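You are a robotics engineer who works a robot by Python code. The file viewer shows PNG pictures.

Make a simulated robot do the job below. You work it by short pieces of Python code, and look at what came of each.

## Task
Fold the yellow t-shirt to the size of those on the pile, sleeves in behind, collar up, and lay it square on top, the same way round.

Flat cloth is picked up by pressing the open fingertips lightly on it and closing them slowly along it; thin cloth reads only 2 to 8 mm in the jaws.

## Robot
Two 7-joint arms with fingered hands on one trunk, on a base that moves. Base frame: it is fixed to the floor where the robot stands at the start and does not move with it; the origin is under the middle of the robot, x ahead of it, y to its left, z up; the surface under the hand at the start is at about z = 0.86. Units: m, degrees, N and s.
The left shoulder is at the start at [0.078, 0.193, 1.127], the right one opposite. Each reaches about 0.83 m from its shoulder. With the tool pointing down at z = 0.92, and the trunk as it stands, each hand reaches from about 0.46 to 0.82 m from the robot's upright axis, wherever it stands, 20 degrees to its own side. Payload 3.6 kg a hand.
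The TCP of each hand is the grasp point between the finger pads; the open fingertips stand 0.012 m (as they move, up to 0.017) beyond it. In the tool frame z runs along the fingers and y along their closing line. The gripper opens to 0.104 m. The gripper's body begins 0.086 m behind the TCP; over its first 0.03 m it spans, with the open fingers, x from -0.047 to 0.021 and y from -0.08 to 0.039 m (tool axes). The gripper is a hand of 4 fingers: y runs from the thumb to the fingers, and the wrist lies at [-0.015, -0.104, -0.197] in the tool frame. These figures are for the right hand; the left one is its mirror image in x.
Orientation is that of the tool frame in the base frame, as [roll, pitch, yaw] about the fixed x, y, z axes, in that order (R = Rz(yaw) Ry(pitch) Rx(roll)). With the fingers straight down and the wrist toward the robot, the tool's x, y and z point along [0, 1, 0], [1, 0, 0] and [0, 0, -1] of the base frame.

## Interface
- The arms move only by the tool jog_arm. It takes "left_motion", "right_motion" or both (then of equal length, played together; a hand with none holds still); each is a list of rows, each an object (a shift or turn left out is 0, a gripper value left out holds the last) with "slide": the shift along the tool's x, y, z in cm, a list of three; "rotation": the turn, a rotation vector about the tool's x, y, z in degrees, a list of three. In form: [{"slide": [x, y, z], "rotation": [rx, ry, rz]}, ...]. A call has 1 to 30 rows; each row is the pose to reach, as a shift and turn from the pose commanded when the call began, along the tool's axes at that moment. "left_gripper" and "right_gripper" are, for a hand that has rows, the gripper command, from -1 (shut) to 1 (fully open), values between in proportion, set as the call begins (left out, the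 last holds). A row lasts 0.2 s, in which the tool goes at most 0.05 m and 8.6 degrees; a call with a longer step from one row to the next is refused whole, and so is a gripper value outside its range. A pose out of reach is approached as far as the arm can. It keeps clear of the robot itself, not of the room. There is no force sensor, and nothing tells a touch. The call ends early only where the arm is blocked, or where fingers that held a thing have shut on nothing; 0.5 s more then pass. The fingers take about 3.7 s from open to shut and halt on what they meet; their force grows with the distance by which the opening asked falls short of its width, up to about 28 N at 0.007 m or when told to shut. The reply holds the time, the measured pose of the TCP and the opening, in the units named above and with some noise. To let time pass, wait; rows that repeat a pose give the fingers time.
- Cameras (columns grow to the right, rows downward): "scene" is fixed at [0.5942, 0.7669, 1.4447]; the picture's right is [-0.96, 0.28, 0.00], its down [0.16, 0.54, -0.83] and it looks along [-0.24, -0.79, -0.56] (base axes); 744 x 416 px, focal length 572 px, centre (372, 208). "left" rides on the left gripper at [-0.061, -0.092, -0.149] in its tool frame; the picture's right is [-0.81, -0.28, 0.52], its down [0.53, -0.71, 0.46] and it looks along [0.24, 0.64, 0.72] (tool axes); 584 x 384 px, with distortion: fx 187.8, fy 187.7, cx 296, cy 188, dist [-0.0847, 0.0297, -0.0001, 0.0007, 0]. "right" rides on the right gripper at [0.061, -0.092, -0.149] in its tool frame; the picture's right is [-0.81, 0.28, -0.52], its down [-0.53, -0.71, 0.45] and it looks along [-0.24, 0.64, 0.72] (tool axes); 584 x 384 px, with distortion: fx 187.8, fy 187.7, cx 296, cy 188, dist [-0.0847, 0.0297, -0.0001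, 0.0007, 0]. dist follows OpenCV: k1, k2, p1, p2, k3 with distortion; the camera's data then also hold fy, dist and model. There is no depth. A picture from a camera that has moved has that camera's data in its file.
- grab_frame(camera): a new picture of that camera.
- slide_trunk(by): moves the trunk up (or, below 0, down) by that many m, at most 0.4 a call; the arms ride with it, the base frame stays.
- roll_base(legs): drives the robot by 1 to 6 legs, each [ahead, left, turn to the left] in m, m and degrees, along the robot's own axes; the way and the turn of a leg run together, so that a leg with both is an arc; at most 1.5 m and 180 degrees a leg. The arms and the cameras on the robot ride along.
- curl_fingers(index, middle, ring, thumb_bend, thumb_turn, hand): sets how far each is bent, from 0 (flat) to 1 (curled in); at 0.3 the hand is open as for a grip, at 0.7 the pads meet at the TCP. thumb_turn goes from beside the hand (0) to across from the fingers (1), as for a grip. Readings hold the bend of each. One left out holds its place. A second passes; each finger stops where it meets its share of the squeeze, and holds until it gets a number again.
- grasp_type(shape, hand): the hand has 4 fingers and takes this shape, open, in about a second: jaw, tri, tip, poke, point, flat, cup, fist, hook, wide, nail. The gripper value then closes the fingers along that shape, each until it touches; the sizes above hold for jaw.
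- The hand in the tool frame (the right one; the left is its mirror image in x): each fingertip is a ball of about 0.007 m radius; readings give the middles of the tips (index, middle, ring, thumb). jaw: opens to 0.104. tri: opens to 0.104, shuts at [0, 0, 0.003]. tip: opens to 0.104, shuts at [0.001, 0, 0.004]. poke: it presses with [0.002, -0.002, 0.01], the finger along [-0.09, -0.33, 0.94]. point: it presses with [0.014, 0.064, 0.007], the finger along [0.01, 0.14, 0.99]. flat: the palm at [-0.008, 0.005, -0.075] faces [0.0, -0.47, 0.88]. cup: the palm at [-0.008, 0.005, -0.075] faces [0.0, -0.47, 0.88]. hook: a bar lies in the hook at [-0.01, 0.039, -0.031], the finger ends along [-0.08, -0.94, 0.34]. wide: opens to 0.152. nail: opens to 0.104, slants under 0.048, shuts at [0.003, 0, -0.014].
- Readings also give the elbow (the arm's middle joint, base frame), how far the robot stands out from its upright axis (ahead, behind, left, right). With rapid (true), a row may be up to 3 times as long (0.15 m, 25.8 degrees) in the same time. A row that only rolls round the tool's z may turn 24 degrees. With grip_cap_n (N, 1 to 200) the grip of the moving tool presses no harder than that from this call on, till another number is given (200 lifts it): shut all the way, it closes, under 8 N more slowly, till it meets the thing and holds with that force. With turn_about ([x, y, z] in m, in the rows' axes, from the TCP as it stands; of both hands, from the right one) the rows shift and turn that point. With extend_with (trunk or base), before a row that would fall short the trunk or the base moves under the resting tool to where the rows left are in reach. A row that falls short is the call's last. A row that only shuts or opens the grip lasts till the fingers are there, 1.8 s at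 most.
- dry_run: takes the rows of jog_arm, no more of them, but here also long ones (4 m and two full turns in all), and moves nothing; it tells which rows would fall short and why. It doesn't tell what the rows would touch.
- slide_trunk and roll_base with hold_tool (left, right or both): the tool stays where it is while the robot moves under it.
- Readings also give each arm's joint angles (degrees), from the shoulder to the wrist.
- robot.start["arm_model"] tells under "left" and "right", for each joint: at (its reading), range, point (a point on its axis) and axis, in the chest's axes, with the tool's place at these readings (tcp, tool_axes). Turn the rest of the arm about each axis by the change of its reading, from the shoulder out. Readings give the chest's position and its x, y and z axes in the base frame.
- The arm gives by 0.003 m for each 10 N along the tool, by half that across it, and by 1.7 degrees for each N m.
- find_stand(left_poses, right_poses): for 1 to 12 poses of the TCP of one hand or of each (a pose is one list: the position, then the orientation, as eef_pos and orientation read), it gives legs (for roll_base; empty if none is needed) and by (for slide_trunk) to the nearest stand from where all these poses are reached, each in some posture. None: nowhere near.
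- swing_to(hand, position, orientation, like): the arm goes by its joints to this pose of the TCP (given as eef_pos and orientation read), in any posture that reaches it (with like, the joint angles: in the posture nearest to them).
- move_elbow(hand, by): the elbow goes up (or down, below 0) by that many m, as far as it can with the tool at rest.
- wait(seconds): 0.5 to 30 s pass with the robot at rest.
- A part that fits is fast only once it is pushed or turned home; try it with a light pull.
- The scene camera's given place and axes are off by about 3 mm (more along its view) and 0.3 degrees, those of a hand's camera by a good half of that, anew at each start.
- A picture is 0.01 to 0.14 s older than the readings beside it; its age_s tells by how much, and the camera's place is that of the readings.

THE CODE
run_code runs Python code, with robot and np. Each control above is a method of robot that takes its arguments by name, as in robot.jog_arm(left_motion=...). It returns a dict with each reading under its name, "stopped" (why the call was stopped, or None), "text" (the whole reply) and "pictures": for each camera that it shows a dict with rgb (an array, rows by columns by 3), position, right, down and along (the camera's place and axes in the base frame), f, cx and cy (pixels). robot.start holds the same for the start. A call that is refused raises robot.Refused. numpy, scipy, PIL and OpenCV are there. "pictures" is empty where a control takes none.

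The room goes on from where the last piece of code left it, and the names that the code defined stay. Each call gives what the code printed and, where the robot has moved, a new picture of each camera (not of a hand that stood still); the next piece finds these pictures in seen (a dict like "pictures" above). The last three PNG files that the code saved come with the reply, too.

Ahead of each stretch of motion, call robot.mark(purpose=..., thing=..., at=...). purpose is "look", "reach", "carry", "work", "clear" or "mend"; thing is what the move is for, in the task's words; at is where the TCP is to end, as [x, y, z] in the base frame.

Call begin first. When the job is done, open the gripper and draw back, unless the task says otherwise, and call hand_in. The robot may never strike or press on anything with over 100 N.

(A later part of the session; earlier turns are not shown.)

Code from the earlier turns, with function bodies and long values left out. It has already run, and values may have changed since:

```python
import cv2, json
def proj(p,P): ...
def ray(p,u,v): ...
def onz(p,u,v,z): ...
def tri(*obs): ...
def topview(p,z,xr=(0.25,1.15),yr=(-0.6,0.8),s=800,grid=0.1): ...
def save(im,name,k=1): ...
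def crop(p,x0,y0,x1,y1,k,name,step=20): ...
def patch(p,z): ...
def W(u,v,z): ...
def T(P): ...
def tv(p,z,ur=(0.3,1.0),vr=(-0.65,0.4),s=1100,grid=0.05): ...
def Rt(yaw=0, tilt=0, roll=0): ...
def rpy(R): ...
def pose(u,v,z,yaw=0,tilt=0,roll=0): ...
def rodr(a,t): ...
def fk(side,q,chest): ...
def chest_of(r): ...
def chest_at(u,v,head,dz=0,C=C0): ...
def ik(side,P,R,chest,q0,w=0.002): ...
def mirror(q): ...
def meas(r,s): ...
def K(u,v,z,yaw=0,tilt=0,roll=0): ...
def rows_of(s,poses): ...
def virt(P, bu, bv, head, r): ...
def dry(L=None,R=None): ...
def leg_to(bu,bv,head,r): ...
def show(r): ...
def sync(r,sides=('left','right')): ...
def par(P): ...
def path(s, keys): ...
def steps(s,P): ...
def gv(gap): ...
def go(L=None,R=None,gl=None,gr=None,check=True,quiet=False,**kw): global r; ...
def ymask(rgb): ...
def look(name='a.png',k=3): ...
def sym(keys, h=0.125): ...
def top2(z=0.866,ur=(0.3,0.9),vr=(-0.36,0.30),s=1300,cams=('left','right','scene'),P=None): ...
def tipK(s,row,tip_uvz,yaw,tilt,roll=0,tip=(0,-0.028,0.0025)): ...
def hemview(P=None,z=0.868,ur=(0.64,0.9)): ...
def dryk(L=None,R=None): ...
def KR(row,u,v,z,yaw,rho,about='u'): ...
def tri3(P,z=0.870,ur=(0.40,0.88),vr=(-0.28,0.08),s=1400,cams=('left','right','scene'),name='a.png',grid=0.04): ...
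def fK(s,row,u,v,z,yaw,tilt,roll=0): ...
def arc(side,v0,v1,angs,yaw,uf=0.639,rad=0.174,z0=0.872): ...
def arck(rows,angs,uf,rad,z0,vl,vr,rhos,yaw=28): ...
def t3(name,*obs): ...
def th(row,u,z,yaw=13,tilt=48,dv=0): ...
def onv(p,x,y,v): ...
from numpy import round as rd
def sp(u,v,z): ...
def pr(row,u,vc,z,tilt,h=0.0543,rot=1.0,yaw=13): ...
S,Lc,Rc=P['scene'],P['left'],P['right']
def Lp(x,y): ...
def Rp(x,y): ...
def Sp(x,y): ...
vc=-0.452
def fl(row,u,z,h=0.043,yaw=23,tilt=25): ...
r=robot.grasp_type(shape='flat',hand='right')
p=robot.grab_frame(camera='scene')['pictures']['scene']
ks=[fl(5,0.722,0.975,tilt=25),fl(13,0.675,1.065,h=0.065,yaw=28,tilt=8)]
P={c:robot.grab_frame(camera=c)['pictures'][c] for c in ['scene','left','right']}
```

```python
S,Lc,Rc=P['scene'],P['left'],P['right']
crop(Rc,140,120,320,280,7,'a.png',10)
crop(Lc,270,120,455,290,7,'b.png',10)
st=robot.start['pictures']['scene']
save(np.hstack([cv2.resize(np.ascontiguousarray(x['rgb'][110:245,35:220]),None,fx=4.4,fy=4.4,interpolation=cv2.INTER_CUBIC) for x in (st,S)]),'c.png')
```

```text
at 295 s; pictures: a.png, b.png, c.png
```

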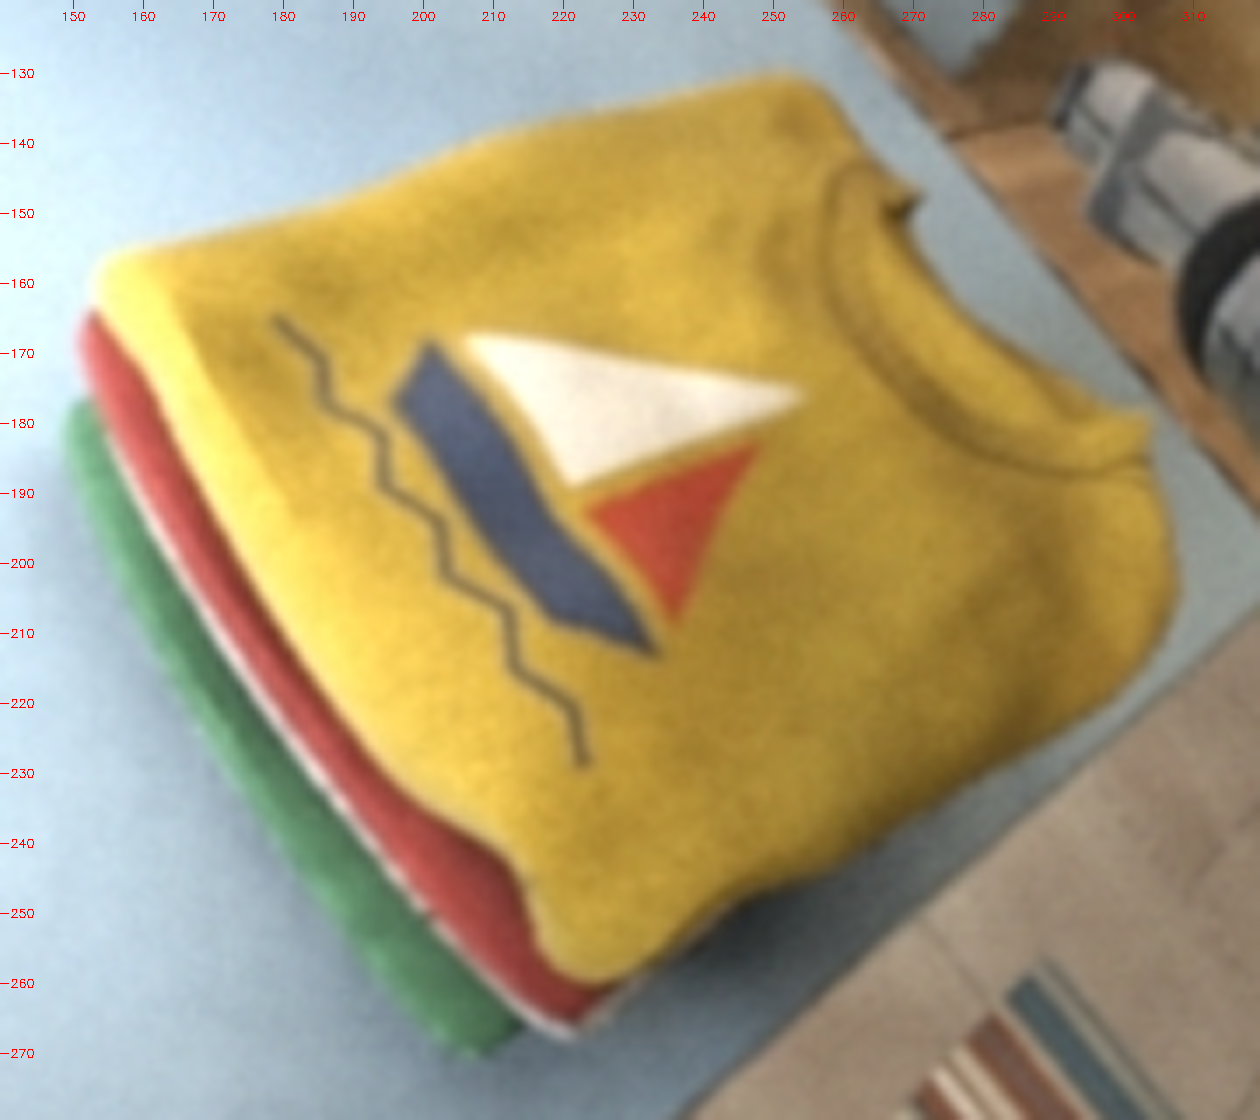

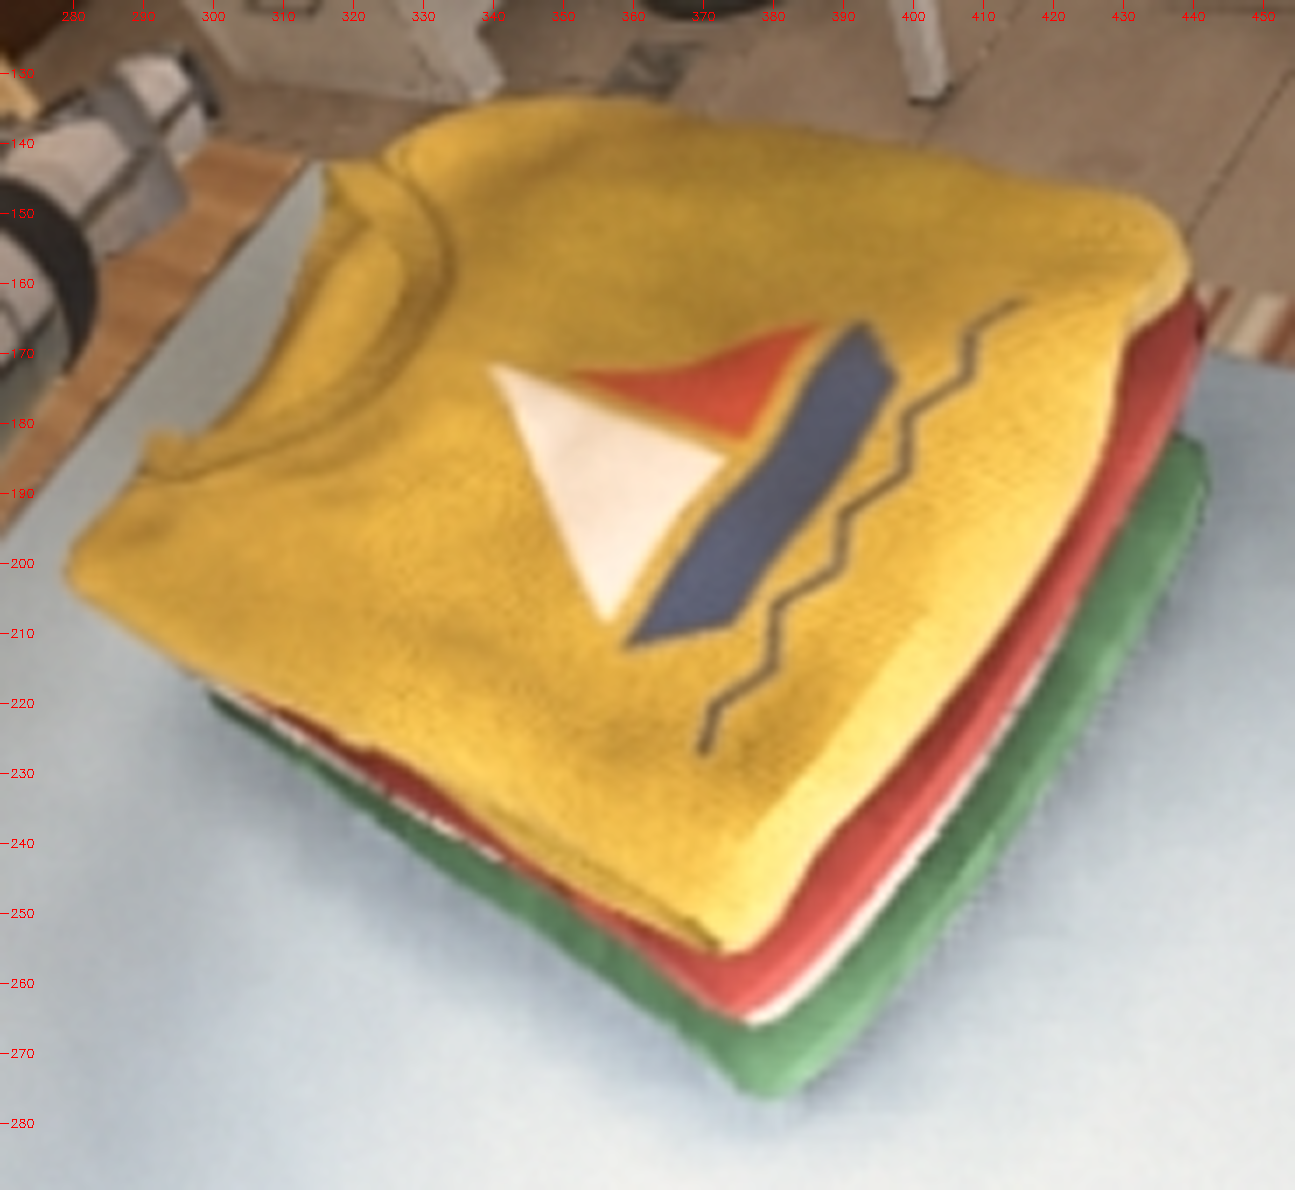

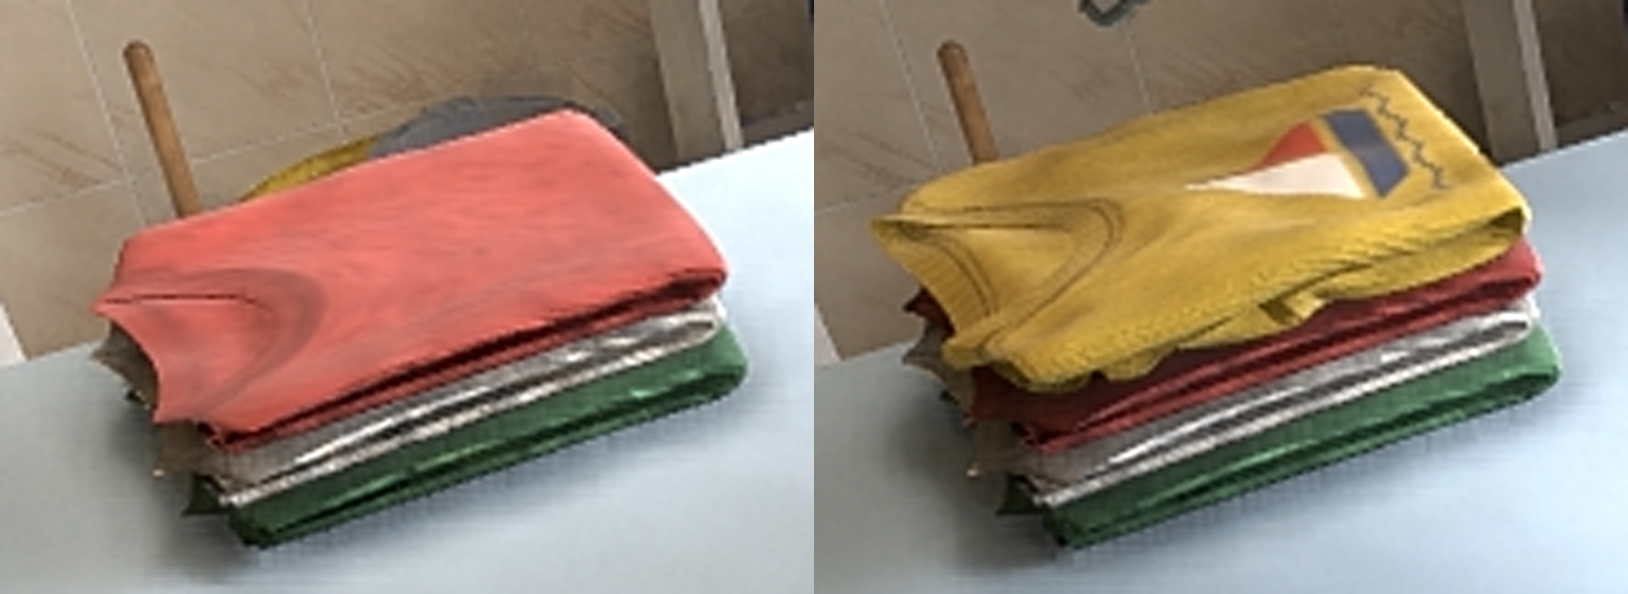

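```python
def Sp(x,y): return (S,20+x/6-0.5,80+y/6-0.5)
t3('sail top',(Lc,339,171),(Rc,254.5,176),Sp(595,435))
t3('tip L',(Lc,291,181.5),(Rc,271.5,147.5),Sp(266,660))
t3('tip R',(Lc,316,142.5),(Rc,304,178.5),Sp(166,485))
t3('shoulder L',(Lc,278.5,201),(Rc,254,130))
t3('corner nL',(Lc,374,256),(Rc,153,159))
t3('corner nR',(Lc,439,157),(Rc,223,260))
print('right edge',[rd(T(onz(Rc,*xy,0.937)),3).tolist() for xy in [(235,255),(260,242),(285,226),(300,217)]])
print('left edge',[rd(T(onz(Lc,*xy,0.937)),3).tolist() for xy in [(360,251),(330,229),(300,216),(281,205)]])
robot.mark(purpose="clear",thing="folded yellow t-shirt (hands open and away from the pile)",at=[float(x) for x in W(0.465,-0.64,1.03)])
L=[(10,0.465,-0.27,1.03,-38,10)]; R=[(10,0.465,-0.64,1.03,38,10)]
if go(L,R,quiet=True):
    robot.grasp_type(shape='jaw',hand='left'); r=robot.grasp_type(shape='jaw',hand='right'); show(r)
p=robot.grab_frame(camera='scene')['pictures']['scene']; crop(p,20,80,240,250,6,'b.png',20)
```

```text
sail top [ 0.654 -0.455  0.955] [0.002 0.003 0.003]
tip L [ 0.757 -0.403  0.942] [0.001 0.004 0.004]
tip R [ 0.76  -0.499  0.953] [0.001 0.004 0.004]
shoulder L [ 0.737 -0.356  0.948] [0.001 0.001]
corner nL [ 0.543 -0.373  0.935] [0. 0.]
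corner nR [ 0.547 -0.534  0.93 ] [0. 0.]
right edge [[0.559, -0.539, 0.937], [0.599, -0.545, 0.937], [0.653, -0.549, 0.937], [0.693, -0.552, 0.937]]
left edge [[0.56, -0.368, 0.937], [0.615, -0.369, 0.937], [0.68, -0.358, 0.937], [0.739, -0.353, 0.937]]
t 299.5 stopped None
left uvz [0.4648, -0.2694, 1.0303] yaw/tilt/roll [-38.   10.2   0. ] err mm [-0.2  0.6  0.3] gap 0.0966 q [48.0, 82.4, -37.8, 140.6, 61.9, -45.0, 23.9] elbow [0.175 0.045 1.213]
    tips [[0.5083, -0.3101, 1.0387], [0.5171, -0.2973, 1.0375], [0.5283, -0.2845, 1.041], [0.4188, -0.2327, 1.0194]]
right uvz [0.4652, -0.6388, 1.0299] yaw/tilt/roll [37.9 10.  -0.2] err mm [ 0.2  1.2 -0.1] gap 0.0975 q [93.7, 85.4, -85.8, 140.8, 59.7, -40.4, 28.7] elbow [ 0.182 -0.956  1.241]
    tips [[0.5085, -0.5977, 1.0379], [0.5201, -0.6104, 1.0366], [0.5341, -0.6201, 1.0436], [0.419, -0.6614, 1.0176]]
base [ 0.083 -0.455  0.   ] 0.2 chest [ 0.109 -0.454  1.26 ] [-0.478, 0.058]
at 300 s; pictures: scene, right, left, b.png
```

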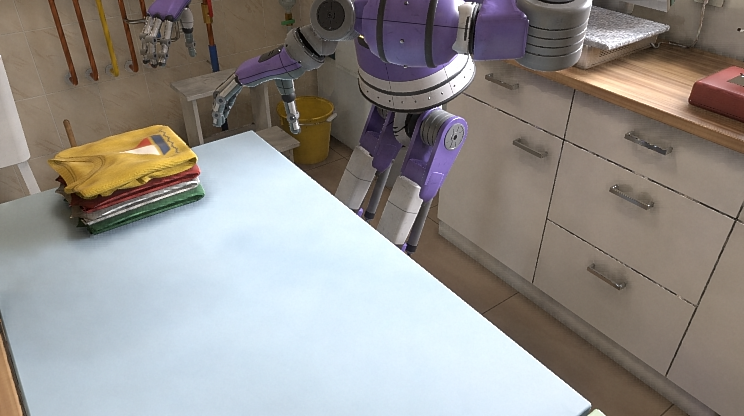

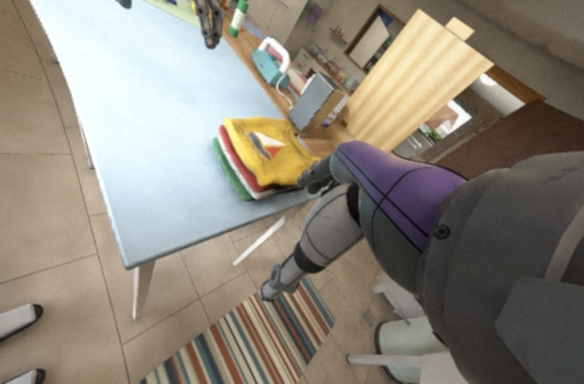

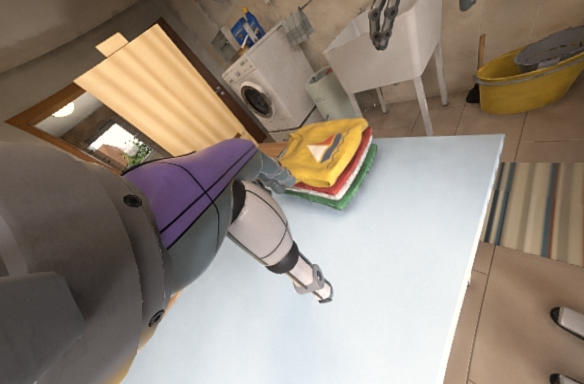

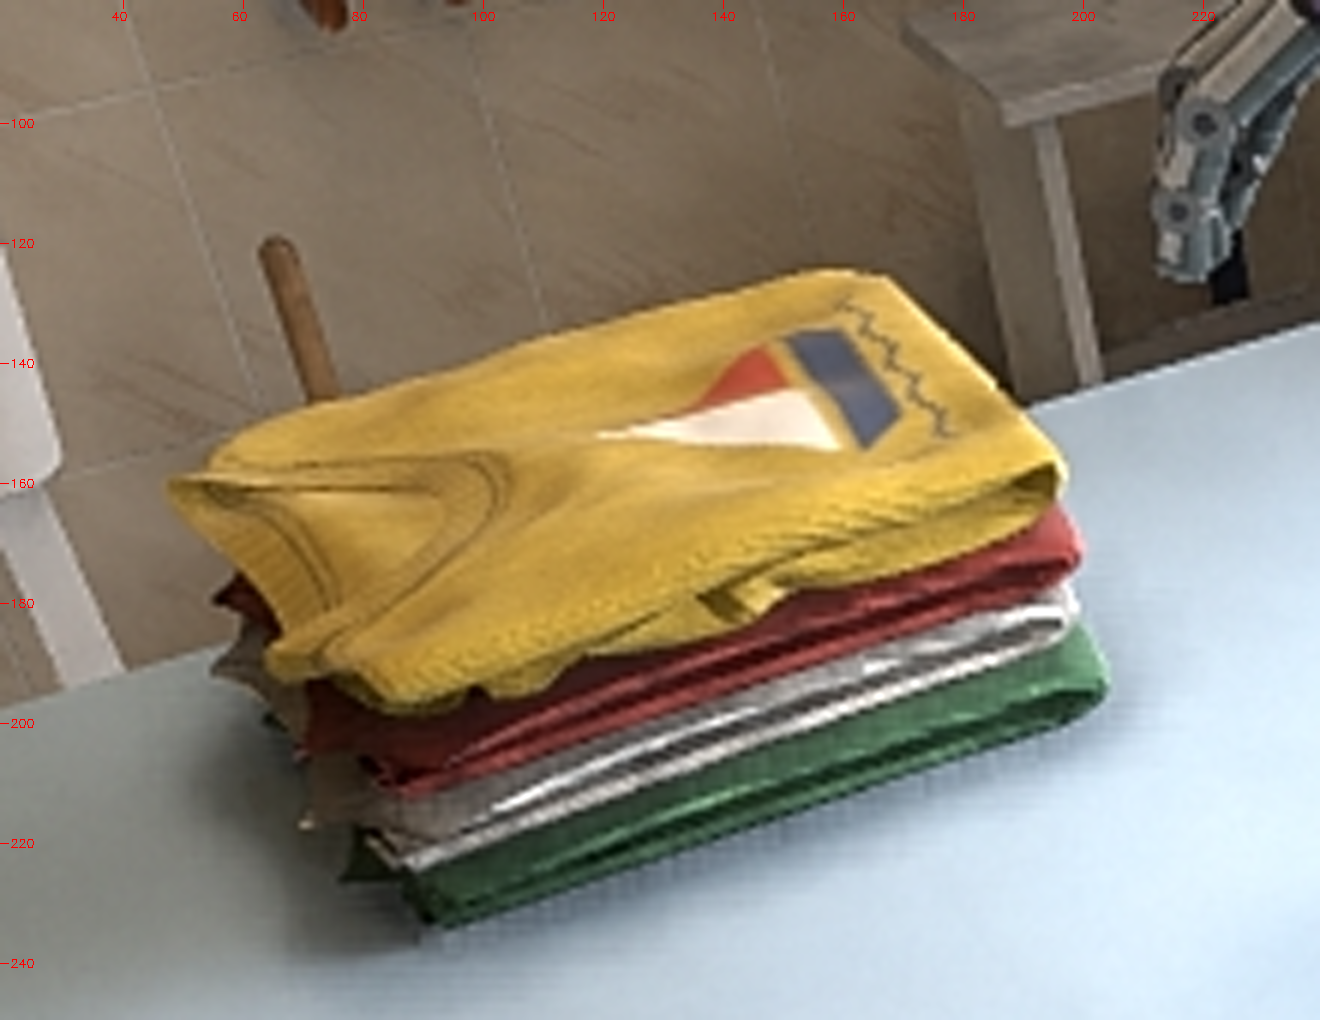

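Request:
hand_in()

```text
Handed in.
```

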